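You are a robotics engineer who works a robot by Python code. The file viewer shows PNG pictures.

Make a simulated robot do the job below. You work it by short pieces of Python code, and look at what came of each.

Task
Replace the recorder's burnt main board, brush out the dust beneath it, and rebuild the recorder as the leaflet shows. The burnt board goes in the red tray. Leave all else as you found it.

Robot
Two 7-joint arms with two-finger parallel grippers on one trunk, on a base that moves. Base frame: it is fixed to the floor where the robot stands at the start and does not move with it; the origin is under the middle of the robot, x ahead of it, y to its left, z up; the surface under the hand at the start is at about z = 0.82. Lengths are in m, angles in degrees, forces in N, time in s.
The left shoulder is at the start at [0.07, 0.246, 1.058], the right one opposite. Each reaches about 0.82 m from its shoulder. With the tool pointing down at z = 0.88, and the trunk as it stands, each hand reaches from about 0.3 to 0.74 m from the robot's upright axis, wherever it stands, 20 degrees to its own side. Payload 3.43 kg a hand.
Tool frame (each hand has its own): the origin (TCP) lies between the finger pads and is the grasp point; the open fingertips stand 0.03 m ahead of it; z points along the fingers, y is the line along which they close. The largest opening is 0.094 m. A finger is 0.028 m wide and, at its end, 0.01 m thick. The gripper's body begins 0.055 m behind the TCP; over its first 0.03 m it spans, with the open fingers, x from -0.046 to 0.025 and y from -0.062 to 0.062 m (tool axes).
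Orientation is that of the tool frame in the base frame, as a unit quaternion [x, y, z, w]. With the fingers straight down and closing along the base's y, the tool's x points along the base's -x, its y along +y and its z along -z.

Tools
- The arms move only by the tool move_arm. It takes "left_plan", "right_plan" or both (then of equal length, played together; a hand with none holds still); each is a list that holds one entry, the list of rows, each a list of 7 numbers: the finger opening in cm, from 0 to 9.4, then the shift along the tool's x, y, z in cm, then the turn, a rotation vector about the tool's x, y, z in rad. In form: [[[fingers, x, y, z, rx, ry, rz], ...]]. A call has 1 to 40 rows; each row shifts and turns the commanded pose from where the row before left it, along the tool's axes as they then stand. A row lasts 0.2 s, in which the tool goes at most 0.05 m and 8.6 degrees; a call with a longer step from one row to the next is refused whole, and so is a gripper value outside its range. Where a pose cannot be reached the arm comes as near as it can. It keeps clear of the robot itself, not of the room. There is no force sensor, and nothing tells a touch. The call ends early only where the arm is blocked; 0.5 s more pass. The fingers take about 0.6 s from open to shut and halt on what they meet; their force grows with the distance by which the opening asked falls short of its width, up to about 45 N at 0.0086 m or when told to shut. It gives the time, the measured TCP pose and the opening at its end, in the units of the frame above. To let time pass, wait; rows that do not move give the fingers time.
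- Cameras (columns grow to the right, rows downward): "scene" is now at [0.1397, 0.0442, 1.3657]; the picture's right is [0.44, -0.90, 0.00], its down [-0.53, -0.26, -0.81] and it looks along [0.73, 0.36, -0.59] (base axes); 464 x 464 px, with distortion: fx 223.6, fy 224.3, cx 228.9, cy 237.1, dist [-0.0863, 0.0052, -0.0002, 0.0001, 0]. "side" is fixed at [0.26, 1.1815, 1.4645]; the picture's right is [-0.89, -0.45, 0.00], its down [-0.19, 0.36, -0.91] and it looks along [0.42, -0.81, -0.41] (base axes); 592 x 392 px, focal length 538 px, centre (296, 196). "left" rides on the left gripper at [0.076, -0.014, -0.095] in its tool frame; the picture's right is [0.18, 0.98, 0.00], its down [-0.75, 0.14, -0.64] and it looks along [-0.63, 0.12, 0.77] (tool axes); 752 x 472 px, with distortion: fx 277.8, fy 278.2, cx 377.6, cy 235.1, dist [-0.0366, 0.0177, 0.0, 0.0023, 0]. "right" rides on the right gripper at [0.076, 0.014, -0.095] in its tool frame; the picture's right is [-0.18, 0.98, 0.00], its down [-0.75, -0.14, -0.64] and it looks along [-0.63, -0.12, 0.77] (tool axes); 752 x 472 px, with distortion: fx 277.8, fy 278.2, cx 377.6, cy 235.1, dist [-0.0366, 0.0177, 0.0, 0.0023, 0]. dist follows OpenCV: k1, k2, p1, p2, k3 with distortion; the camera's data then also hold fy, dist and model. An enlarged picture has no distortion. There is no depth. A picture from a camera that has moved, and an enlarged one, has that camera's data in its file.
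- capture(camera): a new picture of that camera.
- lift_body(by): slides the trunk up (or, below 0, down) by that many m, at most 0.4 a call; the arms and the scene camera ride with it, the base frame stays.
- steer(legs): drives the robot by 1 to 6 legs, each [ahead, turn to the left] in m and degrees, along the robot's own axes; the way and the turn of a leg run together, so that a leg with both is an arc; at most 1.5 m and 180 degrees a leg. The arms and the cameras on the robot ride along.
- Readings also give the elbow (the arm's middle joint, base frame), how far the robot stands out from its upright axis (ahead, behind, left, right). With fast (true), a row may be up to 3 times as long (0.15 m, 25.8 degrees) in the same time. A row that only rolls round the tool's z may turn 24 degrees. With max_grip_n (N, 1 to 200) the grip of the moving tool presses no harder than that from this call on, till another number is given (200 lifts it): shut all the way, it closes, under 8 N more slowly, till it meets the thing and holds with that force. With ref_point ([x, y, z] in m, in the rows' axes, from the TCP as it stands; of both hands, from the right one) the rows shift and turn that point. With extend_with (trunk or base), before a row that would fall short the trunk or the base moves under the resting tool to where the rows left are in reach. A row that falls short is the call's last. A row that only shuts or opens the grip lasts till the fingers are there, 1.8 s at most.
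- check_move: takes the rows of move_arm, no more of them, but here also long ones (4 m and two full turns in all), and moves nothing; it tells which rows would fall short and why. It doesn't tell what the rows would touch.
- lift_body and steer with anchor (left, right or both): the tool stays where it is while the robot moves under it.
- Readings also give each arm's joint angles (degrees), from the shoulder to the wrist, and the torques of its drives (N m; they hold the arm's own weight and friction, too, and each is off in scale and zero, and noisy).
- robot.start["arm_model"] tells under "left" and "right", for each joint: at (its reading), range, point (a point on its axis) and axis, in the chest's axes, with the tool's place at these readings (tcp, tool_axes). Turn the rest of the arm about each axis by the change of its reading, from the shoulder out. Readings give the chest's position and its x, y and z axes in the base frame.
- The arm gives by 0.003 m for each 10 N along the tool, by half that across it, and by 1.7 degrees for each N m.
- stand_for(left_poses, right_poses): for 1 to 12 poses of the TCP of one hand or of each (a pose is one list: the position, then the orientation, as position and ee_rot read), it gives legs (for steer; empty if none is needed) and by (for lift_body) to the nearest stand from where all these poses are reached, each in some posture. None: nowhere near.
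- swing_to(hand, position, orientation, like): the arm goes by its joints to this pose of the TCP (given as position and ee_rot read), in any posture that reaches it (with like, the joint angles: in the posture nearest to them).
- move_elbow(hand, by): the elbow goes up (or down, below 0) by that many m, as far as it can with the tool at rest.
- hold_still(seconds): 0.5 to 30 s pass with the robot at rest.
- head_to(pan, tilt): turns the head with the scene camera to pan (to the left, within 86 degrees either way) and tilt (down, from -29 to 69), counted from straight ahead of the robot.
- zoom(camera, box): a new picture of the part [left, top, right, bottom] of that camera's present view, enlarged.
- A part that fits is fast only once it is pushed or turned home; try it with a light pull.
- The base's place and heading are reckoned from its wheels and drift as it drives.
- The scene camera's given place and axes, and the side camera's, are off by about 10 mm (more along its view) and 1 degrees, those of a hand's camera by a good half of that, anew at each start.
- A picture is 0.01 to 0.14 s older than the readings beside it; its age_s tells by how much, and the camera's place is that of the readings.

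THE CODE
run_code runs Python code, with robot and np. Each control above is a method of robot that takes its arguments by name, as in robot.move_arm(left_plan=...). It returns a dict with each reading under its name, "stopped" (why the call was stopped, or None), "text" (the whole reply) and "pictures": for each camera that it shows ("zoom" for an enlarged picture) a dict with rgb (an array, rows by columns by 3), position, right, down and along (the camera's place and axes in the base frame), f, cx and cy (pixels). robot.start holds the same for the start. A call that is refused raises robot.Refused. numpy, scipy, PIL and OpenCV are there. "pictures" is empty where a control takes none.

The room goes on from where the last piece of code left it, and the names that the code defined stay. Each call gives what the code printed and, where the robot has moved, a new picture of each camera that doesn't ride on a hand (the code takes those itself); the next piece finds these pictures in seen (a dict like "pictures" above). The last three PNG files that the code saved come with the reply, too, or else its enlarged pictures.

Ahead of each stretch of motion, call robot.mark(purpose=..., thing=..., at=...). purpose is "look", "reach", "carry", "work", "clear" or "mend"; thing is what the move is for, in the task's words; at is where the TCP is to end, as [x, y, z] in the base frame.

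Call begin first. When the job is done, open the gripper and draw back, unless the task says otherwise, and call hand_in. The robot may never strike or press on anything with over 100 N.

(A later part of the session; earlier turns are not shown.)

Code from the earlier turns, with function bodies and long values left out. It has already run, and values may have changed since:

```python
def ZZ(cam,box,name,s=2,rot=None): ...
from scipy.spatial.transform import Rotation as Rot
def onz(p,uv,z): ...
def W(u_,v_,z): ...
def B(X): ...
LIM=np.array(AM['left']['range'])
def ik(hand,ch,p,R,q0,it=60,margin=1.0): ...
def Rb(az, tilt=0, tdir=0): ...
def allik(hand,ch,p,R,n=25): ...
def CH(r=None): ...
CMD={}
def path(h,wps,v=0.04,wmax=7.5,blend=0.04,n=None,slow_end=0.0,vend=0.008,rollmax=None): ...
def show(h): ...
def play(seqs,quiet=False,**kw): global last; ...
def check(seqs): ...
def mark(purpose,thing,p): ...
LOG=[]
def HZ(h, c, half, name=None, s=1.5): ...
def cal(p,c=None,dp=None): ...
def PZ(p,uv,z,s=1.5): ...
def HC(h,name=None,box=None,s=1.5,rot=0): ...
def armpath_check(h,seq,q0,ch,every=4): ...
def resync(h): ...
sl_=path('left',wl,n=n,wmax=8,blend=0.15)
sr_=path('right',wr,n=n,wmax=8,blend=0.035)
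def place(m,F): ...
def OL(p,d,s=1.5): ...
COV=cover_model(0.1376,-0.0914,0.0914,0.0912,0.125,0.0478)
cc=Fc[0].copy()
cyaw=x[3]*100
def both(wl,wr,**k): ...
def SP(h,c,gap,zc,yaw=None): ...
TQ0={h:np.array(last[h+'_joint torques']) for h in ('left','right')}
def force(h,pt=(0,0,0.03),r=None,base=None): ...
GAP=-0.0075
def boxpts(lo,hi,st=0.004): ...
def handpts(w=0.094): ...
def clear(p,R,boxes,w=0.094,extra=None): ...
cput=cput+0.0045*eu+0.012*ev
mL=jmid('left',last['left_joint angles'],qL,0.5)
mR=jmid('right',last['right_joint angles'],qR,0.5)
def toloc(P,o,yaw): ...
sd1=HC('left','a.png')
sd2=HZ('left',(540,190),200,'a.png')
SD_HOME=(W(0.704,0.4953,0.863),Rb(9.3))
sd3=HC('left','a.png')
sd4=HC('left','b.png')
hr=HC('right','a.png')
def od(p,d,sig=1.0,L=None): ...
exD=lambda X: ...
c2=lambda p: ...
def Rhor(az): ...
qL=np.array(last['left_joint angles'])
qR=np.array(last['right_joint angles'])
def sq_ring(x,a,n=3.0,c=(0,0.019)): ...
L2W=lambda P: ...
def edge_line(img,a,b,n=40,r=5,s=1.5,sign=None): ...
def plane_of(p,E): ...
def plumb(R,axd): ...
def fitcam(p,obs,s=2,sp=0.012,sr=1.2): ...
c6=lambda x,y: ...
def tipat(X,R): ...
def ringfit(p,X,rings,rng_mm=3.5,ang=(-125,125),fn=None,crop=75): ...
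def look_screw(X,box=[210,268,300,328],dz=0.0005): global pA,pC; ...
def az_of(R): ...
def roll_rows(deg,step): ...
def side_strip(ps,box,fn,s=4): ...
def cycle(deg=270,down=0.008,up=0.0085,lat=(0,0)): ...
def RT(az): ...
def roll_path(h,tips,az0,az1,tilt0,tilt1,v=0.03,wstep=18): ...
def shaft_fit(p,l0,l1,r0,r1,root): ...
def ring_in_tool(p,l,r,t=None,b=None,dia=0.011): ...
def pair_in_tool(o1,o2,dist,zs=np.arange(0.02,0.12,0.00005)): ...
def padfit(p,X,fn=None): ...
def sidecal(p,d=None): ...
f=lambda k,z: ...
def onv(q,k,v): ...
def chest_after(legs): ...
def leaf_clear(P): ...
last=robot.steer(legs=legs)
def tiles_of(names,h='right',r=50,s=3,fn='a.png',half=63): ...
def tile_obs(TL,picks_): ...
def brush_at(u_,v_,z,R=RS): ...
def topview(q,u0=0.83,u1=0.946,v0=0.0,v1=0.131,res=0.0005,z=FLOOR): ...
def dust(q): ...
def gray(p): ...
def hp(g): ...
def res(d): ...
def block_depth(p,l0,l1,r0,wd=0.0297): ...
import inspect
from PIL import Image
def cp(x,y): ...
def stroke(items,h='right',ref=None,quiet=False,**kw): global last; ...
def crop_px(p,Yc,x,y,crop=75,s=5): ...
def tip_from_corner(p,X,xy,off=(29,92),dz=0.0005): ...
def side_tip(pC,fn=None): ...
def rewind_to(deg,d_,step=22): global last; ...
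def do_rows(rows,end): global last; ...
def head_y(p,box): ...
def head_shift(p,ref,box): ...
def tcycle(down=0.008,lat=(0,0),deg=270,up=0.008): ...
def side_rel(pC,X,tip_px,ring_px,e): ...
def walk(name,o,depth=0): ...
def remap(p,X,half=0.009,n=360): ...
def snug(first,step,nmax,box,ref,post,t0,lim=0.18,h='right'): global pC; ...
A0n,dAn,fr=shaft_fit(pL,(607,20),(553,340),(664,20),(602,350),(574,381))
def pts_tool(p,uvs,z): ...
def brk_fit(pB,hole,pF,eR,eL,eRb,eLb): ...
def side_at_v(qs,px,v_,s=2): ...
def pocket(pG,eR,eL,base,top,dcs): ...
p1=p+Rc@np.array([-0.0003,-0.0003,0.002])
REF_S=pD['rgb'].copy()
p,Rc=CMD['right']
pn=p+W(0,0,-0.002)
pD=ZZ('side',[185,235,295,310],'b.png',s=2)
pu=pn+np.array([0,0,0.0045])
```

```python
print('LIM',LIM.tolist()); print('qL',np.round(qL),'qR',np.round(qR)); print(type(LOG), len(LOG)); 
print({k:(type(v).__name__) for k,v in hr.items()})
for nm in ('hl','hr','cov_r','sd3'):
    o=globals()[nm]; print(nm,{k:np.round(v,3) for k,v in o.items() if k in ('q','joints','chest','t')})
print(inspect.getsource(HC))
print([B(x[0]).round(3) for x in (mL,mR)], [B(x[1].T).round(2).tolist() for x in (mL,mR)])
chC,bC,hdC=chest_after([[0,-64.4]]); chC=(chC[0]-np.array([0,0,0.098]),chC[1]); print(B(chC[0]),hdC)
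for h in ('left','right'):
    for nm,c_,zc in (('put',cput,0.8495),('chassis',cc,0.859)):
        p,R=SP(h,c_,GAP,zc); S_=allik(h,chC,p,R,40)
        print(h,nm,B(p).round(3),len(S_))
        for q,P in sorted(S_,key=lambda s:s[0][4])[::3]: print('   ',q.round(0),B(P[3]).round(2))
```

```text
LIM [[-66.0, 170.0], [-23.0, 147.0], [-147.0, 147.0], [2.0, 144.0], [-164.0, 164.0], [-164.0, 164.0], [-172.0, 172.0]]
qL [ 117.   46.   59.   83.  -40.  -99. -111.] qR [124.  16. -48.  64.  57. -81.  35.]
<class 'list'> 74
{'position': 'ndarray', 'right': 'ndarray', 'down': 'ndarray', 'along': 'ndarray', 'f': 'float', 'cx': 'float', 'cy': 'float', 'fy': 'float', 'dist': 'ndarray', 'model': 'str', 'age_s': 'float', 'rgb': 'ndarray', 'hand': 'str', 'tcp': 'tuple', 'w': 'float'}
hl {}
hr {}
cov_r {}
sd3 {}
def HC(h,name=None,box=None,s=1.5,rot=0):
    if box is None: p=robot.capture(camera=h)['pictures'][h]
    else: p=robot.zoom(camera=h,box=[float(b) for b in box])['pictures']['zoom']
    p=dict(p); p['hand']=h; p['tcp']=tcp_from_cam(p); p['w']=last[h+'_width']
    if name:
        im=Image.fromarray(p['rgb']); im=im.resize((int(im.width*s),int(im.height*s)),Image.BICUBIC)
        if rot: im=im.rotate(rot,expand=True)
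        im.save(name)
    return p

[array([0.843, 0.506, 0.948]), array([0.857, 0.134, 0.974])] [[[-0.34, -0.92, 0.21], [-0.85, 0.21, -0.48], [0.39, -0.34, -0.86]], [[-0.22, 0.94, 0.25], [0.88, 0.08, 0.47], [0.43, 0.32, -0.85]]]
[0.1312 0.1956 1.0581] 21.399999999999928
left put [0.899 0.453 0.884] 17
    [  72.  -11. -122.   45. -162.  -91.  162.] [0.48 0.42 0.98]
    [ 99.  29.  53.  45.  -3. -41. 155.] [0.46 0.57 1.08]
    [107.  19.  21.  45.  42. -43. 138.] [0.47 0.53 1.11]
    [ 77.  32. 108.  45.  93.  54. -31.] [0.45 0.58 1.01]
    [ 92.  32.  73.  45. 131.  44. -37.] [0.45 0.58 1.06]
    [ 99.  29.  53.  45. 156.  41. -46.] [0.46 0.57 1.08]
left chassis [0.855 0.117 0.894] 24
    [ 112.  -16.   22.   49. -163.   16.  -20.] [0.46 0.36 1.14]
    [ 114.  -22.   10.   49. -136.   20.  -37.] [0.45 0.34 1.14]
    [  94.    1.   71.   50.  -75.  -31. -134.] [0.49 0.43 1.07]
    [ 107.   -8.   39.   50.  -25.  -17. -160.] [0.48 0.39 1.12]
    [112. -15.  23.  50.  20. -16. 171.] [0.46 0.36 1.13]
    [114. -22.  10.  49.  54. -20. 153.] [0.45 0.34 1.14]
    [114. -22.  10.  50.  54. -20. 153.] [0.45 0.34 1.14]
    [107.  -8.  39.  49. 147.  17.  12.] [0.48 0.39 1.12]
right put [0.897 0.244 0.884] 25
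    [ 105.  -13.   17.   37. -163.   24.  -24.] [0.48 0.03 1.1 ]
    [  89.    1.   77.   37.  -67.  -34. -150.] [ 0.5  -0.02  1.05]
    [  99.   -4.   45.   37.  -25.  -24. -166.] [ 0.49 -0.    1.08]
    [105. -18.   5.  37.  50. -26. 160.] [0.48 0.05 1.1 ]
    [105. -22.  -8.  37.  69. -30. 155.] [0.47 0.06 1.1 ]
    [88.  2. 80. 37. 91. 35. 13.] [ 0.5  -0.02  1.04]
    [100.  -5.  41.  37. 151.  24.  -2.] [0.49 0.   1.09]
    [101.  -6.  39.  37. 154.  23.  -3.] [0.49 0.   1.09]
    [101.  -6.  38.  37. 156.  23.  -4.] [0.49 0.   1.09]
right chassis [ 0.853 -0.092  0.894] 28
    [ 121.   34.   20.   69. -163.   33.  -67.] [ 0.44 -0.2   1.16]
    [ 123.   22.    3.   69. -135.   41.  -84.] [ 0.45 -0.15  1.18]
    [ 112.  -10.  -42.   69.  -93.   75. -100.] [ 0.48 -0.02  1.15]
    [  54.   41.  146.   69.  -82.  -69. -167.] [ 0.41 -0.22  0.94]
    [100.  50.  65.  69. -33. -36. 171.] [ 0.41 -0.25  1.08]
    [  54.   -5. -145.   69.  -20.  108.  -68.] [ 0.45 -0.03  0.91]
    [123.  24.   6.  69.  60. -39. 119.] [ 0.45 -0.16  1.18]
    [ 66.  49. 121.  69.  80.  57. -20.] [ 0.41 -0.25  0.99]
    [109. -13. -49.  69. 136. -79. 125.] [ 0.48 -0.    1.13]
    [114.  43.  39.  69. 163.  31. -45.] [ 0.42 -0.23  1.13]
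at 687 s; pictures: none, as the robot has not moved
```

```python
print(type(LOG[0]), LOG[0] if not isinstance(LOG[0],dict) else list(LOG[0].keys()))
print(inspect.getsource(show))
for i,l in enumerate(LOG):
    if isinstance(l,tuple): print(i,[np.round(x,2).tolist() if isinstance(x,(np.ndarray,list)) else x for x in l][:4]) if i<3 else None
for nm in ('jmid','pre','sol','dturn','ch2','qa','qb','q0','q1','qm'):
    o=globals()[nm]; print(nm,str(o)[:300])
print(len(sl_),len(sr_)); print([B(s[0]).round(3).tolist() for s in sr_[::4]]); print([B(s[0]).round(3).tolist() for s in sl_[::4]])
```

```text
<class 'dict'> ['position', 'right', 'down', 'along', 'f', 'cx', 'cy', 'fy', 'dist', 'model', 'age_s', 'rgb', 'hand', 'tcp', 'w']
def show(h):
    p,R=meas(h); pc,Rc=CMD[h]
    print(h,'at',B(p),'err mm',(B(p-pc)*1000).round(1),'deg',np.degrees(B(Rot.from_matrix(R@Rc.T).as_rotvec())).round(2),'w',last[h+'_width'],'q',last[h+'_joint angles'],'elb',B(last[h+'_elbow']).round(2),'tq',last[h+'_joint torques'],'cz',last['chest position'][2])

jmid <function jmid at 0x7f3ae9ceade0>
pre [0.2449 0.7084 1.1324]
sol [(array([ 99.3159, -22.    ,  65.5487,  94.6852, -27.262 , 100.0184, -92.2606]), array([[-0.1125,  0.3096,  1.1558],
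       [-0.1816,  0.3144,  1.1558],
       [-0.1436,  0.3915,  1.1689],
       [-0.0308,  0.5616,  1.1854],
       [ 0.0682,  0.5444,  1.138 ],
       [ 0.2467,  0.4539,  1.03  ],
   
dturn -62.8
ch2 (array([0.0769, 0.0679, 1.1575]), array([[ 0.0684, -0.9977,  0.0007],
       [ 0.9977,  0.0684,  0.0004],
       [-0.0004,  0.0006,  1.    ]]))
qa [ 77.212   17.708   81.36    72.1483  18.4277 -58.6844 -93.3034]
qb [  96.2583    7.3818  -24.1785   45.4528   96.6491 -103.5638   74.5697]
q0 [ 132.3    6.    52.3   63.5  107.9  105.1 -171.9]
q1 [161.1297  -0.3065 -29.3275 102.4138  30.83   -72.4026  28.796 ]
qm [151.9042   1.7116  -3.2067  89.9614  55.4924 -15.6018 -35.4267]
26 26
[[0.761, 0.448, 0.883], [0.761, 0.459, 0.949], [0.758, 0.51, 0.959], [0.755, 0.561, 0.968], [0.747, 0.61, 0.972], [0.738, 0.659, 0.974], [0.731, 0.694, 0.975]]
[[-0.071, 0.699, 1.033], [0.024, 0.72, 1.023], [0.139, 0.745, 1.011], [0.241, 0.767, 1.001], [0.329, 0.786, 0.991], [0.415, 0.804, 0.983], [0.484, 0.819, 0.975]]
at 687 s; pictures: none, as the robot has not moved
```

```python
resync('right'); resync('left')
pr0,Rr0=CMD['right']; pl0,Rl0=CMD['left']
RA_R=mR[1]; pA_R=W(0.857,0.125,0.985)
RA_L=Rb(70); pA_L=W(0.47,0.585,1.0)
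wr=[(pr0+np.array([0,0,0.05]),Rr0,8.2),(pA_R,RA_R,9.4)]
wl=[(pA_L,RA_L,0.0)]
S_=both(wl,wr,v=0.035,blend=0.03); print(len(S_['left']),check(S_))
ch0=CH()
qr=armpath_check('right',S_['right'],last['right_joint angles'],ch0,5); ql=armpath_check('left',S_['left'],last['left_joint angles'],ch0,5)
for dz,tn in [(-0.05,0),(-0.098,0)]+[(-0.098,-a) for a in (8,16,24,32,40,48,56,64.4)]:
    ch_,_,_=chest_after([[0,tn]]); ch_=(ch_[0]+np.array([0,0,dz]),ch_[1])
    qr,er_,Pr=ik('right',ch_,pA_R,RA_R,qr); ql,el_,Pl=ik('left',ch_,pA_L,RA_L,ql)
    print(dz,tn,'R',qr.round(0),round(er_,4),B(Pr[3]).round(2),'L',ql.round(0),round(el_,4),B(Pl[3]).round(2))
```

```text
17 every row is in reach
0 [0.886 0.079 0.9  ] [153.  48. -65.  83.  25. -52.  -2.] 0.0001 [0.64 0.14 1.31]
5 [0.879 0.09  0.953] [161.  41. -72.  88.  35. -56.   9.] 0.0 [0.61 0.14 1.34]
10 [0.868 0.108 0.97 ] [169.  36. -76. 100.  49. -46.  22.] 0.0 [0.58 0.12 1.37]
15 [0.858 0.124 0.984] [169.  29. -77. 112.  73. -37.  23.] 0.0 [0.56 0.13 1.39]
16 [0.857 0.125 0.985] [169.  28. -77. 112.  74. -37.  23.] 0.0001 [0.56 0.14 1.39]
0 [0.459 0.593 0.99 ] [ 78.  17.  81.  72.  18. -59. -92.] 0.0 [0.   0.64 1.09]
5 [0.462 0.59  0.993] [ 93.   7.  72.  62.   7. -75. -86.] 0.0 [0.05 0.63 1.16]
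10 [0.466 0.588 0.997] [105.  -6.  65.  55.  -6. -86. -85.] 0.0 [0.11 0.59 1.22]
15 [0.47  0.585 1.   ] [115. -17.  59.  57. -20. -89. -88.] 0.0 [0.14 0.54 1.26]
16 [0.47  0.585 1.   ] [116. -18.  58.  57. -20. -89. -88.] 0.0 [0.14 0.54 1.26]
-0.05 0 R [168.  21. -79. 112.  71. -44.  34.] 0.0 [0.53 0.16 1.36] L [120. -17.  61.  54. -15. -96. -86.] 0.0001 [0.14 0.53 1.23]
-0.098 0 R [167.  15. -81. 110.  68. -51.  43.] 0.0 [0.51 0.17 1.32] L [ 123.  -18.   63.   50.  -10. -104.  -85.] 0.0001 [0.14 0.52 1.19]
-0.098 -8 R [162.  12. -68. 110.  69. -50.  46.] 0.0 [0.5  0.15 1.32] L [127.  -5.  61.  64. -13. -98. -81.] 0.0 [0.14 0.56 1.22]
-0.098 -16 R [158.   8. -57. 107.  70. -49.  50.] 0.0 [0.49 0.14 1.31] L [131.   6.  57.  77. -15. -94. -78.] 0.0 [0.14 0.59 1.24]
-0.098 -24 R [153.   4. -46. 103.  71. -49.  54.] 0.0 [0.49 0.12 1.31] L [135.  17.  52.  87. -17. -91. -75.] 0.0 [0.14 0.61 1.25]
-0.098 -32 R [148.  -1. -37.  97.  71. -49.  59.] 0.0 [0.48 0.11 1.29] L [141.  28.  47.  97. -20. -90. -71.] 0.0 [0.14 0.63 1.25]
-0.098 -40 R [144.  -6. -30.  89.  71. -51.  65.] 0.0 [0.47 0.1  1.28] L [149.  38.  40. 106. -23. -91. -67.] 0.0 [0.15 0.66 1.25]
-0.098 -48 R [139. -11. -24.  80.  71. -53.  71.] 0.0 [0.46 0.08 1.26] L [159.  49.  31. 113. -25. -95. -61.] 0.0 [0.15 0.68 1.24]
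-0.098 -56 R [133. -16. -21.  68.  69. -57.  78.] 0.0 [0.45 0.07 1.23] L [ 168.   70.   28.  120.  -28. -113.  -44.] 0.0 [0.16 0.72 1.16]
-0.098 -64.4 R [125. -21. -18.  52.  67. -62.  88.] 0.0 [0.44 0.05 1.19] L [ 169.   97.   39.  127.  -11. -157.   -7.] 0.0 [0.21 0.73 1.04]
at 687 s; pictures: scene, side
```

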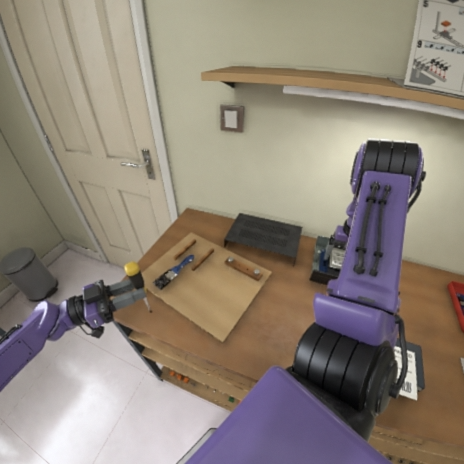

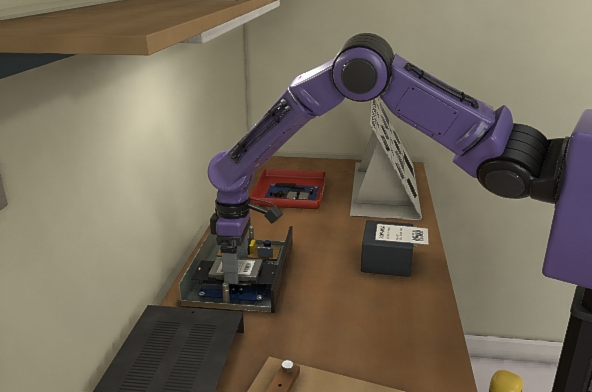

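```python
mark('reach','cover',pA_R); play(S_)
pD=ZZ('side',[185,235,295,310],'b.png',s=2); pA=HC('right','a.png')
```

```text
left at [0.4694 0.5855 1.001 ] err mm [-0.6  0.5  1. ] deg [ 0.04 -0.36 -0.14] w 0.0273 q [116.2, -17.0, 58.4, 58.2, -20.6, -88.1, -88.4] elb [0.14 0.54 1.26] tq [14.94, 5.2, 4.42, -5.15, -0.05, -0.04, -0.01] cz 1.1559
right at [0.8568 0.1249 0.9834] err mm [-0.2 -0.1 -1.6] deg [-0.02 -0.2  -0.26] w 0.0933 q [154.1, 25.5, -77.6, 112.7, 93.3, -49.9, 19.8] elb [0.58 0.2  1.38] tq [5.27, -11.44, -1.91, -5.0, 0.07, -0.04, 0.14] cz 1.1559
at 691 s; pictures: scene, side, b.png, a.png
```

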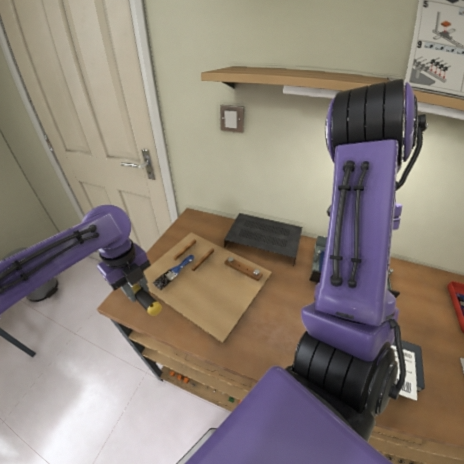

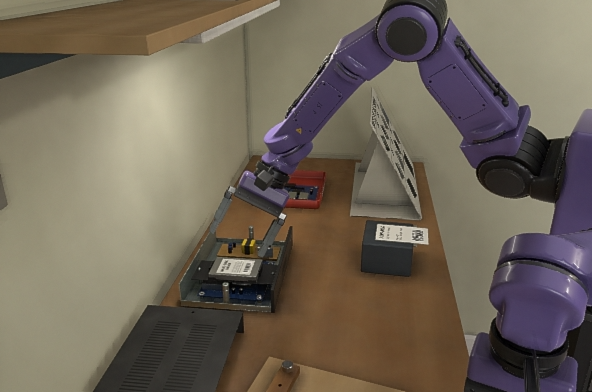

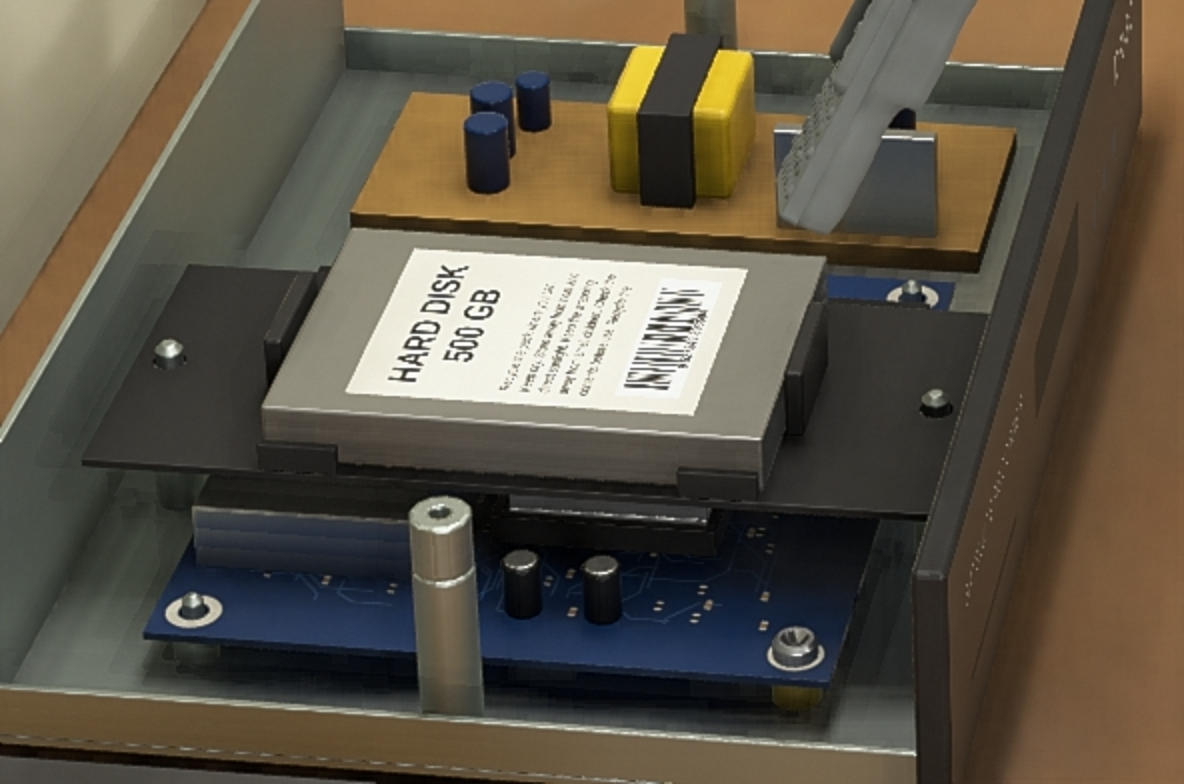

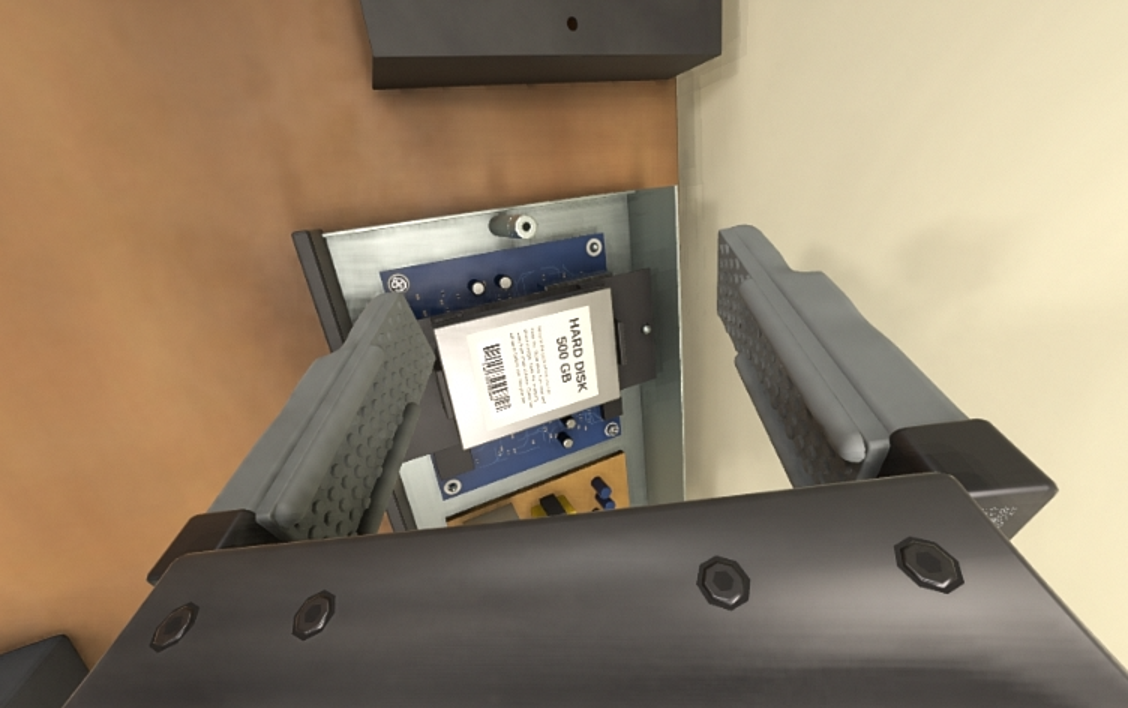

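```python
refD=pA
mark('reach','cover',pA_R)
last=robot.lift_body(by=-0.098,anchor='both'); print(last['stopped'],last['chest position'])
if not last['stopped']:
    last=robot.steer(legs=[[0,-40]],anchor='both'); print(last['stopped'],last['robot x, y, heading'])
for h in ('left','right'): show(h)
```

```text
None [0.0606, 0.2284, 1.0603]
None [0.0578, 0.2286, 44.6]
left at [0.4745 0.5789 1.0005] err mm [ 4.5 -6.1  0.5] deg [ 0.1  -0.21 -1.19] w 0.0273 q [150.6, 38.2, 38.1, 106.7, -22.2, -89.9, -67.8] elb [0.15 0.66 1.25] tq [11.79, -2.94, 5.99, -4.88, -0.01, -0.09, 0.02] cz 1.0589
right at [0.8561 0.1136 0.9836] err mm [ -0.9 -11.4  -1.4] deg [-0.14  0.16 -1.12] w 0.0933 q [139.0, -13.6, -38.5, 90.3, 85.8, -58.7, 62.5] elb [0.46 0.13 1.25] tq [15.05, -0.41, -4.06, -6.55, 0.24, 0.36, 0.16] cz 1.0589
at 699 s; pictures: scene, side
```

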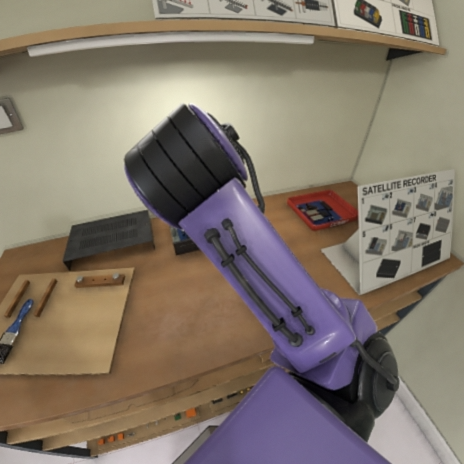

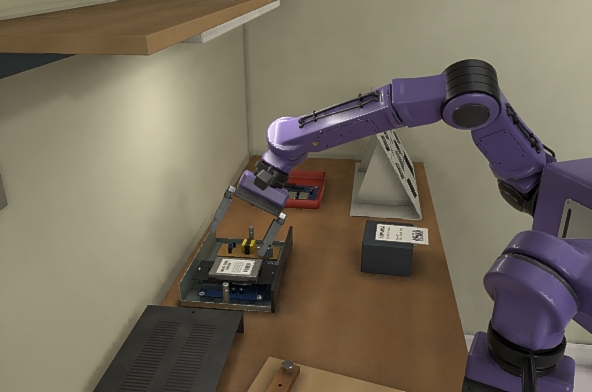

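```python
mark('carry','screwdriver',W(0.60,0.41,1.0))
last=robot.steer(legs=[[0,-23]],anchor='right'); print(last['stopped'],last['robot x, y, heading'])
resync('left'); resync('right')
for h in ('left','right'): show(h)
pA=HC('right','a.png'); pL=HC('left','b.png')
tA,RA=refD['tcp']; tB,RB_=pA['tcp']; print('right hand shift',B(tB-tA).round(4),np.degrees(B(Rot.from_matrix(RB_@RA.T).as_rotvec())).round(2))
```

```text
None [0.0589, 0.2322, 37.6]
left at [0.5202 0.5344 1.001 ] err mm [-0.1  0.2  0.5] deg [0.08 0.02 0.07] w 0.0273 q [150.7, 38.1, 38.0, 106.5, -21.9, -89.9, -68.0] elb [0.21 0.65 1.26] tq [11.41, -3.28, 6.26, -4.77, -0.02, 0.03, 0.0] cz 1.0574
right at [0.8553 0.1149 0.9834] err mm [-0.6  0.3  0.3] deg [-0.03 -0.   -0.04] w 0.0933 q [135.8, -17.8, -34.0, 82.1, 85.0, -60.1, 68.3] elb [0.46 0.11 1.24] tq [16.93, 1.56, -4.22, -6.4, 0.19, 0.45, 0.16] cz 1.0574
right hand shift [-0.0013 -0.0113 -0.0009] [-0.09  0.35 -0.73]
at 702 s; pictures: scene, side, a.png, b.png
```

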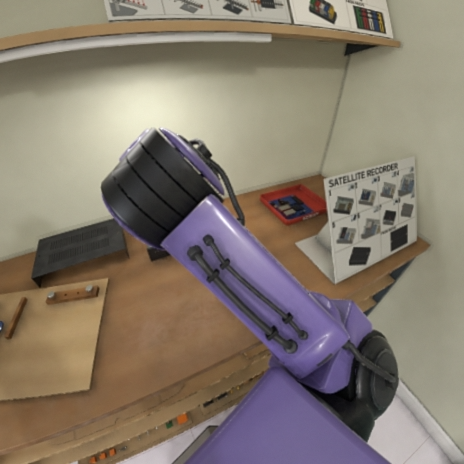

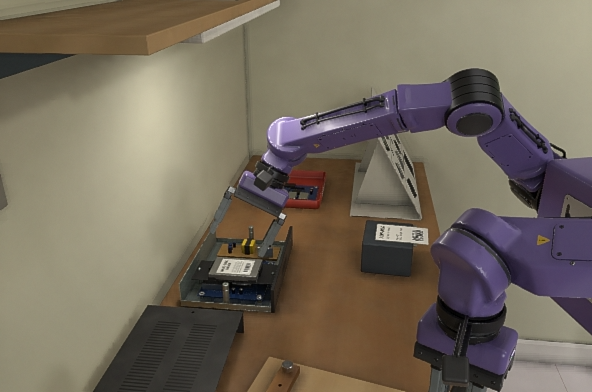

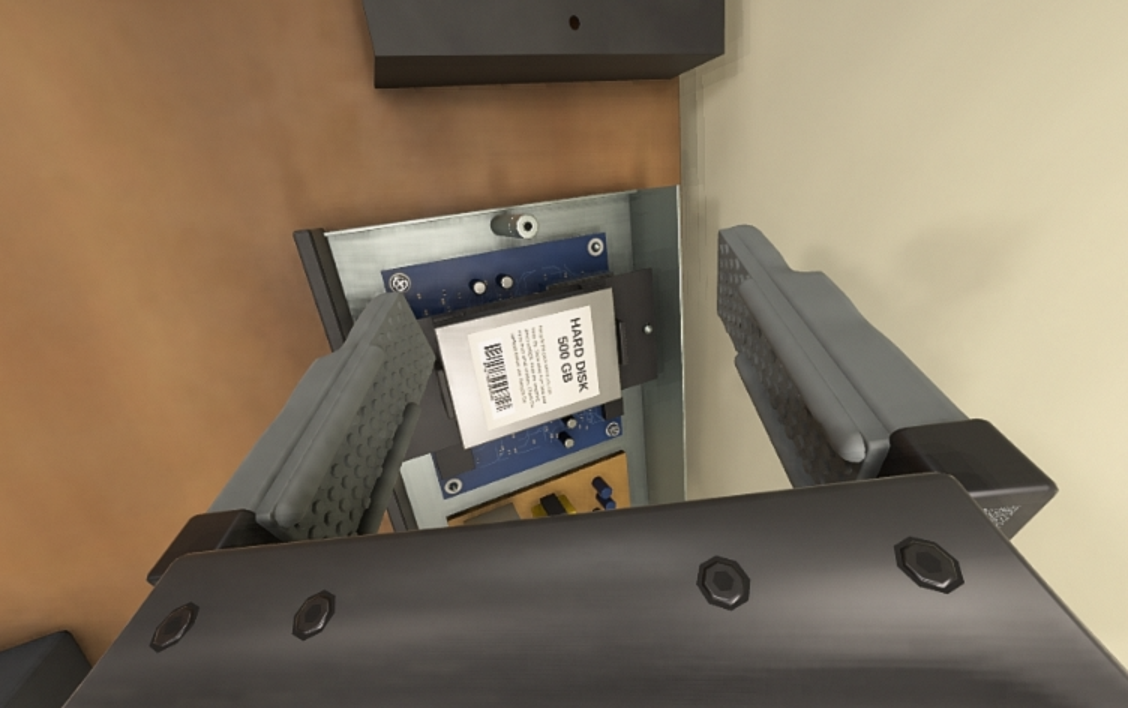

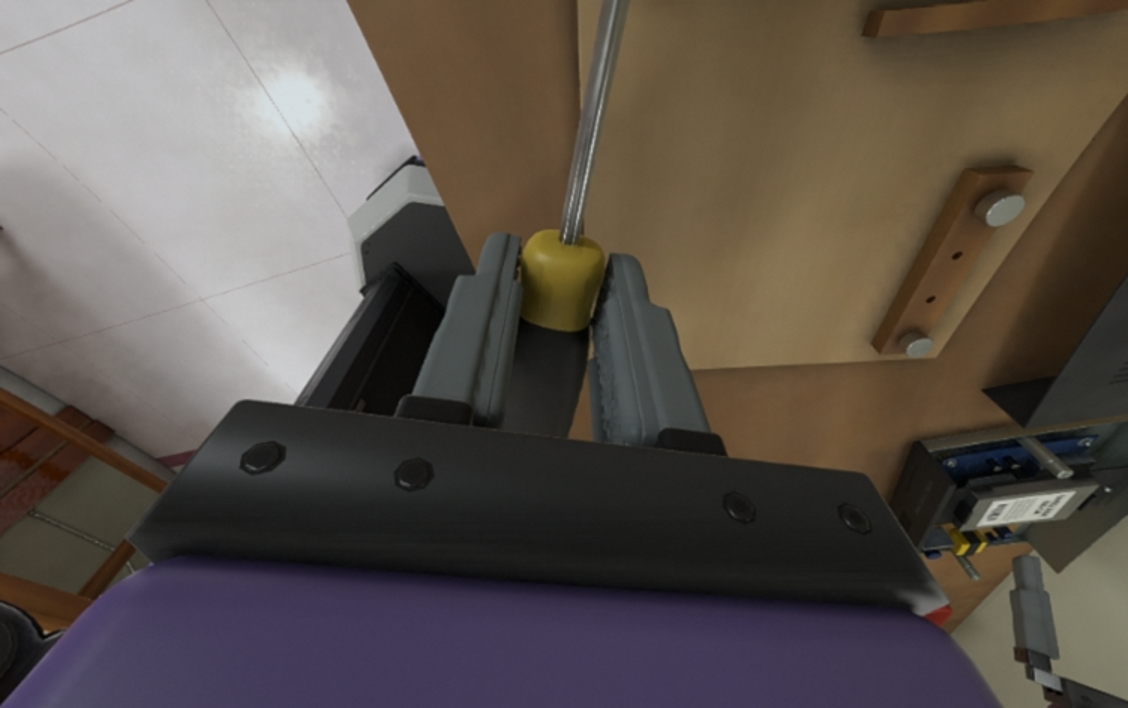

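```python
print(last['text'])
```

```text
t: 701.7
left_position: [0.3025, 0.6817, 1.001]
left_ee_rot: [0.754, 0.657, 0.001, 0.0]
left_width: 0.0273
left_joint angles: [150.7, 38.1, 38.0, 106.5, -21.9, -89.9, -68.0]
left_joint torques: [11.41, -3.28, 6.26, -4.77, -0.02, 0.03, 0.0]
left_elbow: [-0.0322, 0.6809, 1.2566]
right_position: [0.7623, 0.4045, 0.9834]
right_ee_rot: [0.492, 0.826, 0.275, 0.015]
right_width: 0.0933
right_joint angles: [135.8, -17.8, -34.0, 82.1, 85.0, -60.1, 68.3]
right_joint torques: [16.93, 1.56, -4.22, -6.4, 0.19, 0.45, 0.16]
right_elbow: [0.3911, 0.2635, 1.243]
trunk travel left (down, up): [-0.638, 0.202]
robot x, y, heading: [0.0589, 0.2322, 37.6]
stands out: [0.728, 0.272, 0.49, 0.387]
chest position: [0.0598, 0.2286, 1.0574]
chest axes: [[0.7896, 0.6136, -0.0003], [-0.6136, 0.7896, 0.0], [0.0002, 0.0002, 1.0]]
head pan, tilt: [-45.1, 42.1]
cut short: leg 1
at 702 s; pictures: none, as the robot has not moved
```

```python
mark('reach','cover',CMD['right'][0])
last=robot.move_elbow(hand='right',by=0.04); print(last['stopped']); show('right')
mark('carry','screwdriver',W(0.60,0.41,1.0))
last=robot.steer(legs=[[0,-16]],anchor='right'); print(last['stopped'],last['robot x, y, heading'],last['text'].split('\n')[-1])
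resync('left'); resync('right')
for h in ('left','right'): show(h)
pA=HC('right','a.png'); pL=HC('left','b.png')
tA,RA=refD['tcp']; tB,RB_=pA['tcp']; print('right hand shift',B(tB-tA).round(4),np.degrees(B(Rot.from_matrix(RB_@RA.T).as_rotvec())).round(2))
```

```text
None
right at [0.8552 0.1147 0.9836] err mm [-0.7  0.1  0.5] deg [-0.03 -0.   -0.04] w 0.0933 q [141.8, -6.0, -19.2, 82.1, 60.8, -48.3, 73.0] elb [0.46 0.06 1.27] tq [16.73, 0.59, -1.39, -7.39, 0.14, 0.35, 0.2] cz 1.0579
None [0.0572, 0.2273, 21.9] head pan, tilt: [-45.1, 42.1]
left at [0.5992 0.4166 0.9998] err mm [-0.2  0.5 -0.1] deg [0.03 0.   0.01] w 0.0273 q [150.7, 37.9, 37.7, 106.4, -21.8, -89.7, -68.4] elb [0.33 0.61 1.26] tq [12.06, -2.81, 5.84, -4.77, -0.04, -0.01, 0.01] cz 1.0579
right at [0.856  0.1151 0.9843] err mm [-0.5  0.1  0.8] deg [-0.02 -0.    0.03] w 0.0933 q [128.7, -16.2, -10.1, 56.2, 56.9, -56.8, 88.0] elb [0.44 0.03 1.21] tq [17.57, 3.99, -0.91, -7.96, 0.04, 0.43, 0.17] cz 1.0579
right hand shift [-0.0009 -0.0108 -0.0011] [-0.05  0.4  -0.69]
at 706 s; pictures: scene, side, a.png, b.png
```

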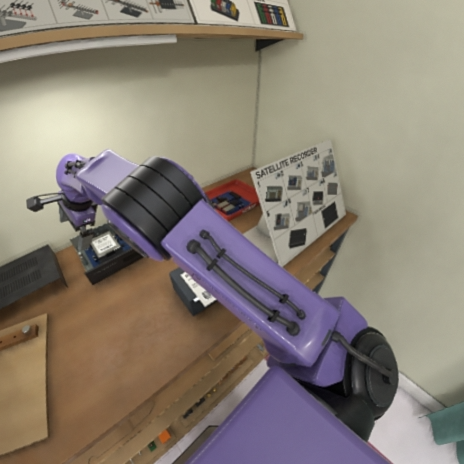

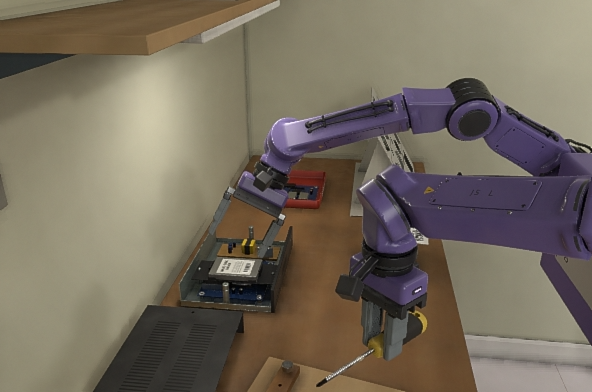

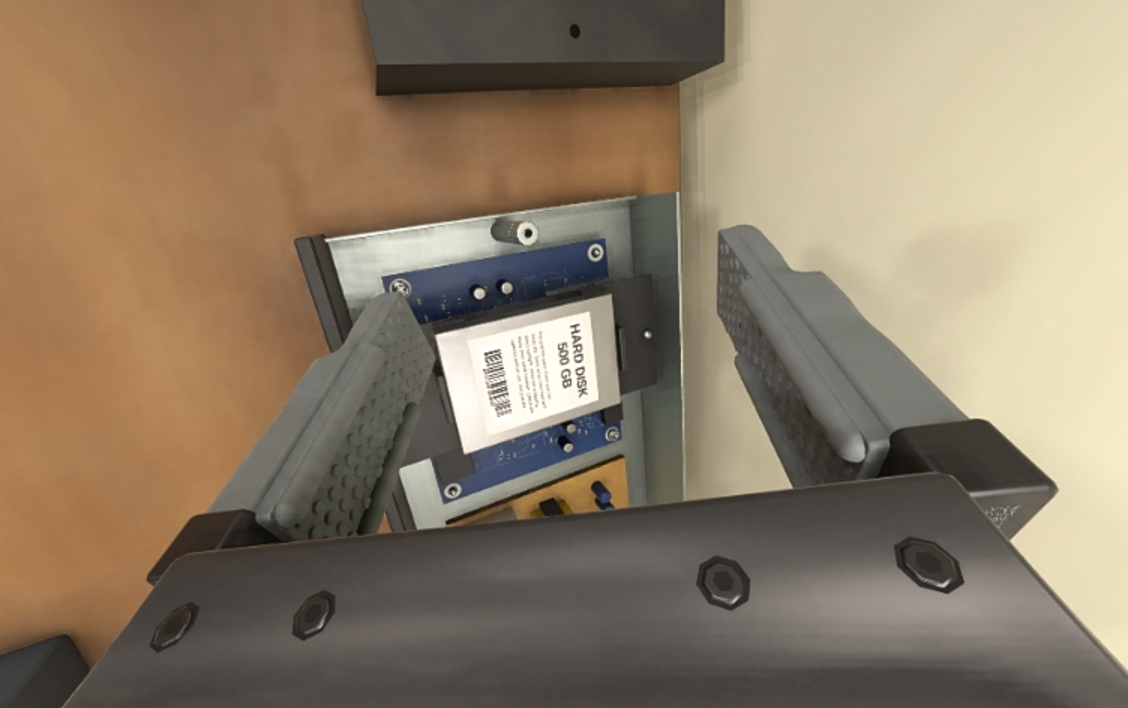

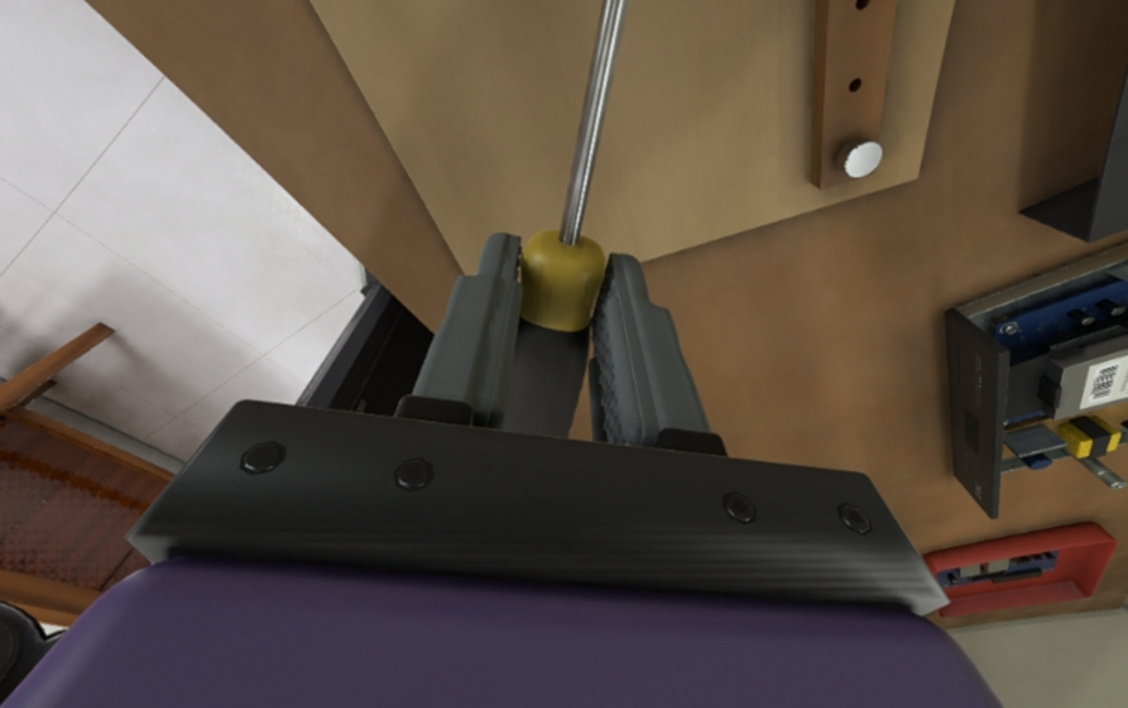

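```python
Image.fromarray(np.vstack([np.hstack([sd1['rgb'],sd2['rgb']]),np.hstack([sd3['rgb'],sd4['rgb']])])).save('a.png')
for nm in ('sd1','sd3','sd4'): print(nm,B(globals()[nm]['tcp'][0]).round(4),az_of(globals()[nm]['tcp'][1]),globals()[nm]['w'],globals()[nm]['f'])
pS,RS_=SD_HOME
sq=path('left',[(pS+W(-0.02,-0.012,0.075),Rb(12),0.0),(pS+np.array([0,0,0.03]),RS_,0.0)],v=0.035,blend=0.04)
print(len(sq),check({'left':sq}))
for s_ in sq: print(B(s_[0]).round(3),B(s_[0]+s_[1]@np.array([0.12,0,0.022])).round(3))
```

```text
sd1 [0.7059 0.4867 0.9351] 9.103356119347081 0.0505 277.8
sd3 [0.7036 0.4961 0.8633] 8.991010783585544 0.028 277.8
sd4 [0.7032 0.4959 0.9233] 9.0786653533952 0.0276 277.8
9 every row is in reach
[0.603 0.419 0.997] [0.69  0.503 0.975]
[0.613 0.427 0.99 ] [0.705 0.504 0.968]
[0.629 0.439 0.978] [0.728 0.506 0.956]
[0.646 0.453 0.965] [0.753 0.508 0.943]
[0.664 0.468 0.952] [0.777 0.508 0.93 ]
[0.681 0.481 0.937] [0.798 0.509 0.915]
[0.694 0.489 0.916] [0.812 0.511 0.894]
[0.701 0.494 0.9  ] [0.819 0.514 0.878]
[0.704 0.495 0.893] [0.822 0.515 0.871]
at 706 s; pictures: scene, side, a.png
```

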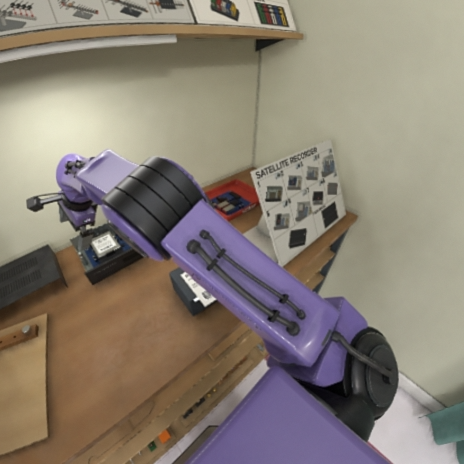

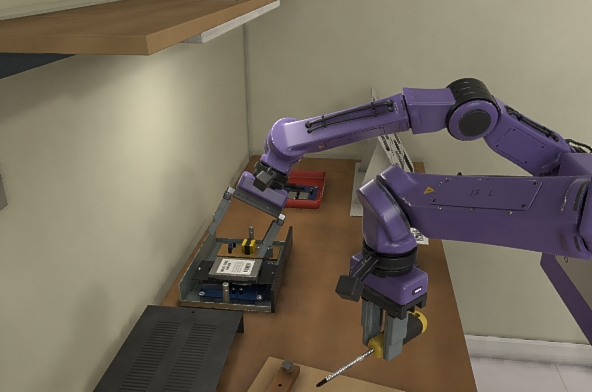

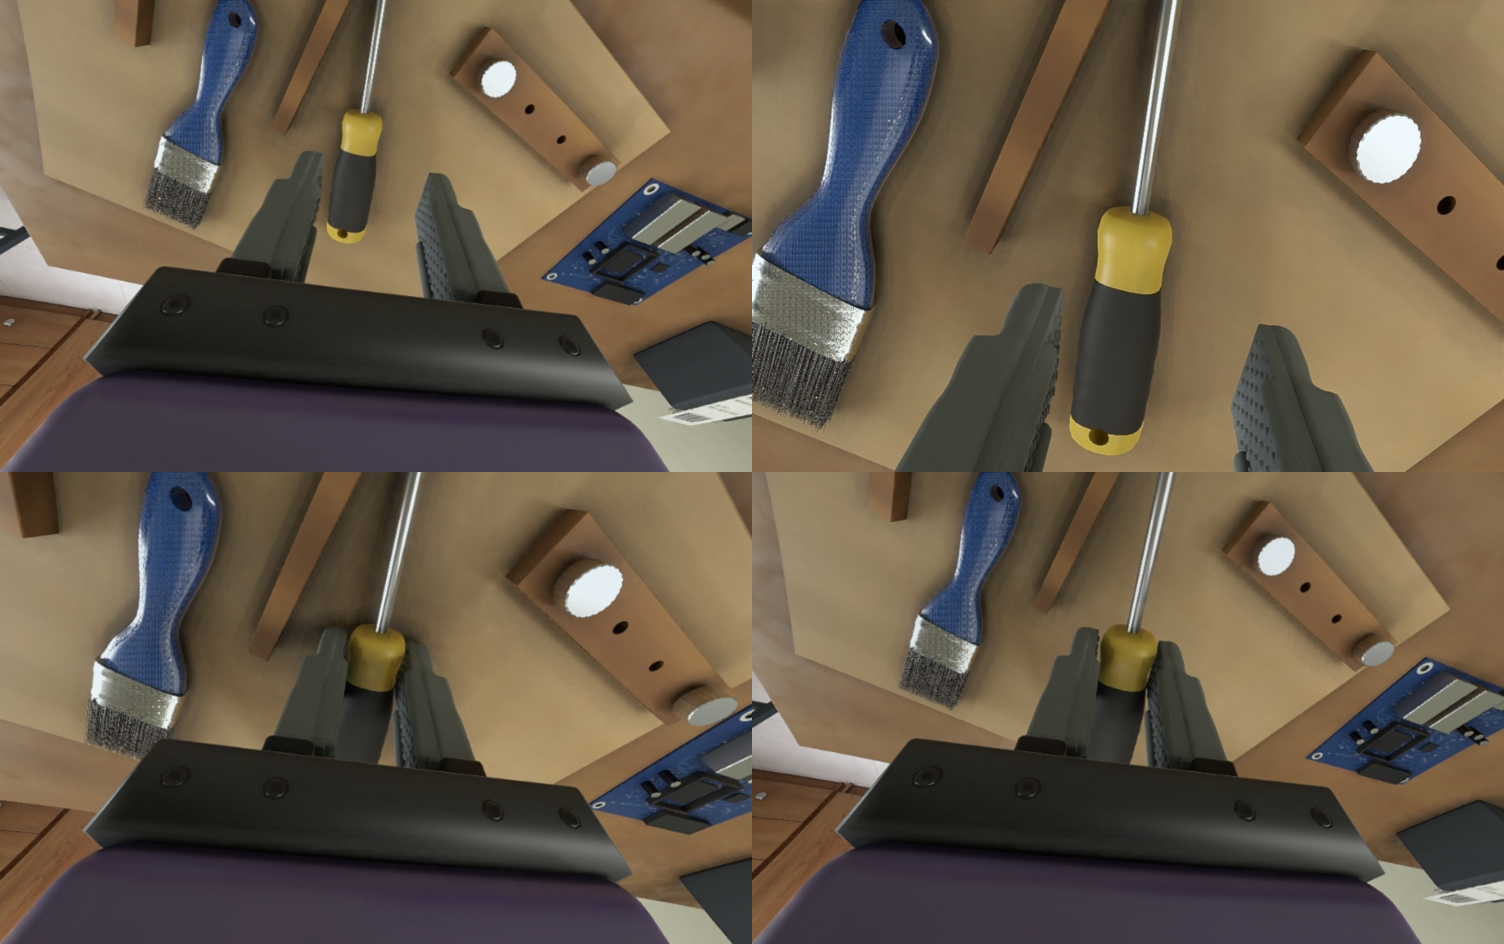

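```python
d_old=np.array([0.9994,-0.003,0.034]); d_old/=np.linalg.norm(d_old)
Rfix=Rot.from_rotvec(np.cross(dAn,d_old)).as_matrix()
R_SD=RS_@Rfix; p_SD=pS+RS_@np.array([0,-0.0002,0.0216])-R_SD@A0n+W(0,0.002,0)
print(B(p_SD),az_of(R_SD))
sq=path('left',[(p_SD+W(-0.02,-0.012,0.075),Rb(13),0.0),(p_SD+np.array([0,0,0.03]),R_SD,0.0)],v=0.035,blend=0.04)
mark('carry','screwdriver',p_SD); play({'left':sq})
TQ0['left']=np.array(last['left_joint torques'])
pL=HC('left','a.png')
print('old H4 head',B(onz(cal(sd4),np.array([[1276-752,556-472.]]),0.8557)).round(4),'rail end',B(onz(cal(sd4),np.array([[1044-752,609-472.]]),0.836)).round(4))
```

```text
[0.7046 0.4971 0.8629] 8.10752683386582
left at [0.7054 0.4976 0.8942] err mm [0.8 0.5 1.3] deg [-0.04 -0.21 -0.03] w 0.0273 q [122.3, 39.2, 44.7, 80.8, -34.1, -88.2, -120.8] elb [0.4  0.61 1.17] tq [15.66, -2.6, 7.26, -3.65, -0.14, 0.08, 0.01] cz 1.0579
old H4 head [0.7688 0.4344 0.8557] rail end [0.6897 0.5484 0.836 ]
at 708 s; pictures: scene, side, a.png
```

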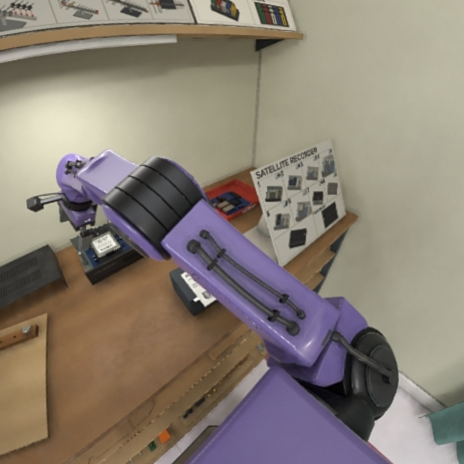

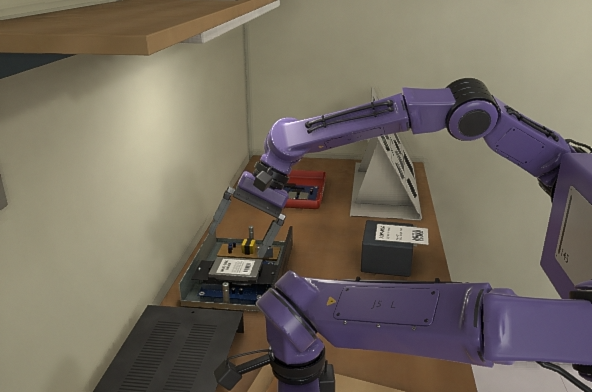

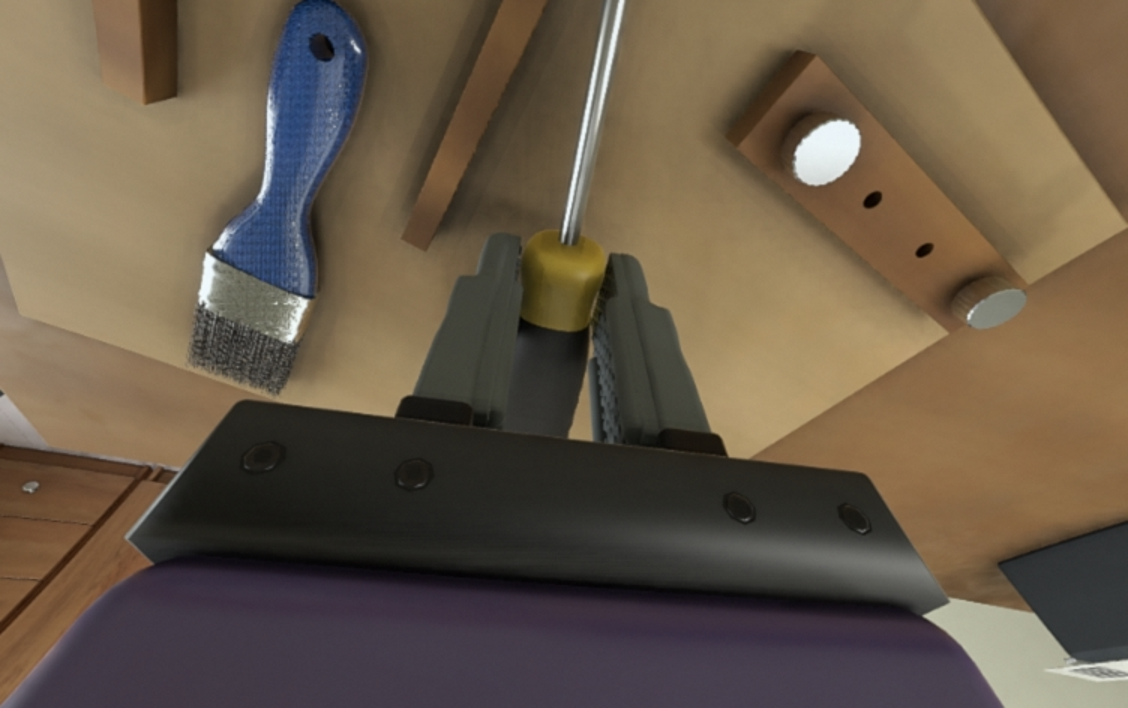

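```python
n1_=PZ(pL,[(827,152)],0.8557); n2_=PZ(pL,[(415,244)],0.836); print(n1_.round(4),n2_.round(4))
sh=((n1_-np.array([0.7688,0.4344,0.8557]))+(n2_-np.array([0.6897,0.5484,0.836])))/2; print('frame shift',sh.round(4))
if np.linalg.norm(sh)<0.008:
    pn=p_SD+W(sh[0],sh[1]-0.002,-0.001)
    mark('carry','screwdriver',pn); play({'left':path('left',[(pn,R_SD,0.0)],v=0.015,slow_end=0.005,vend=0.003)})
    print('force',force('left')); pL=HC('left','a.png')
```

```text
[0.7687 0.4352 0.8557] [0.6869 0.5518 0.836 ]
frame shift [-0.0014  0.0021  0.    ]
left at [0.7028 0.4977 0.8646] err mm [-0.4  0.5  2.7] deg [-0.16 -0.2  -0.17] w 0.0273 q [119.2, 40.0, 45.1, 81.6, -37.5, -84.8, -121.3] elb [0.41 0.62 1.16] tq [15.41, -2.71, 6.21, -3.33, -0.14, 0.03, 0.07] cz 1.0573
force [-0.4  0.2 -1.4]
at 710 s; pictures: scene, side, a.png
```

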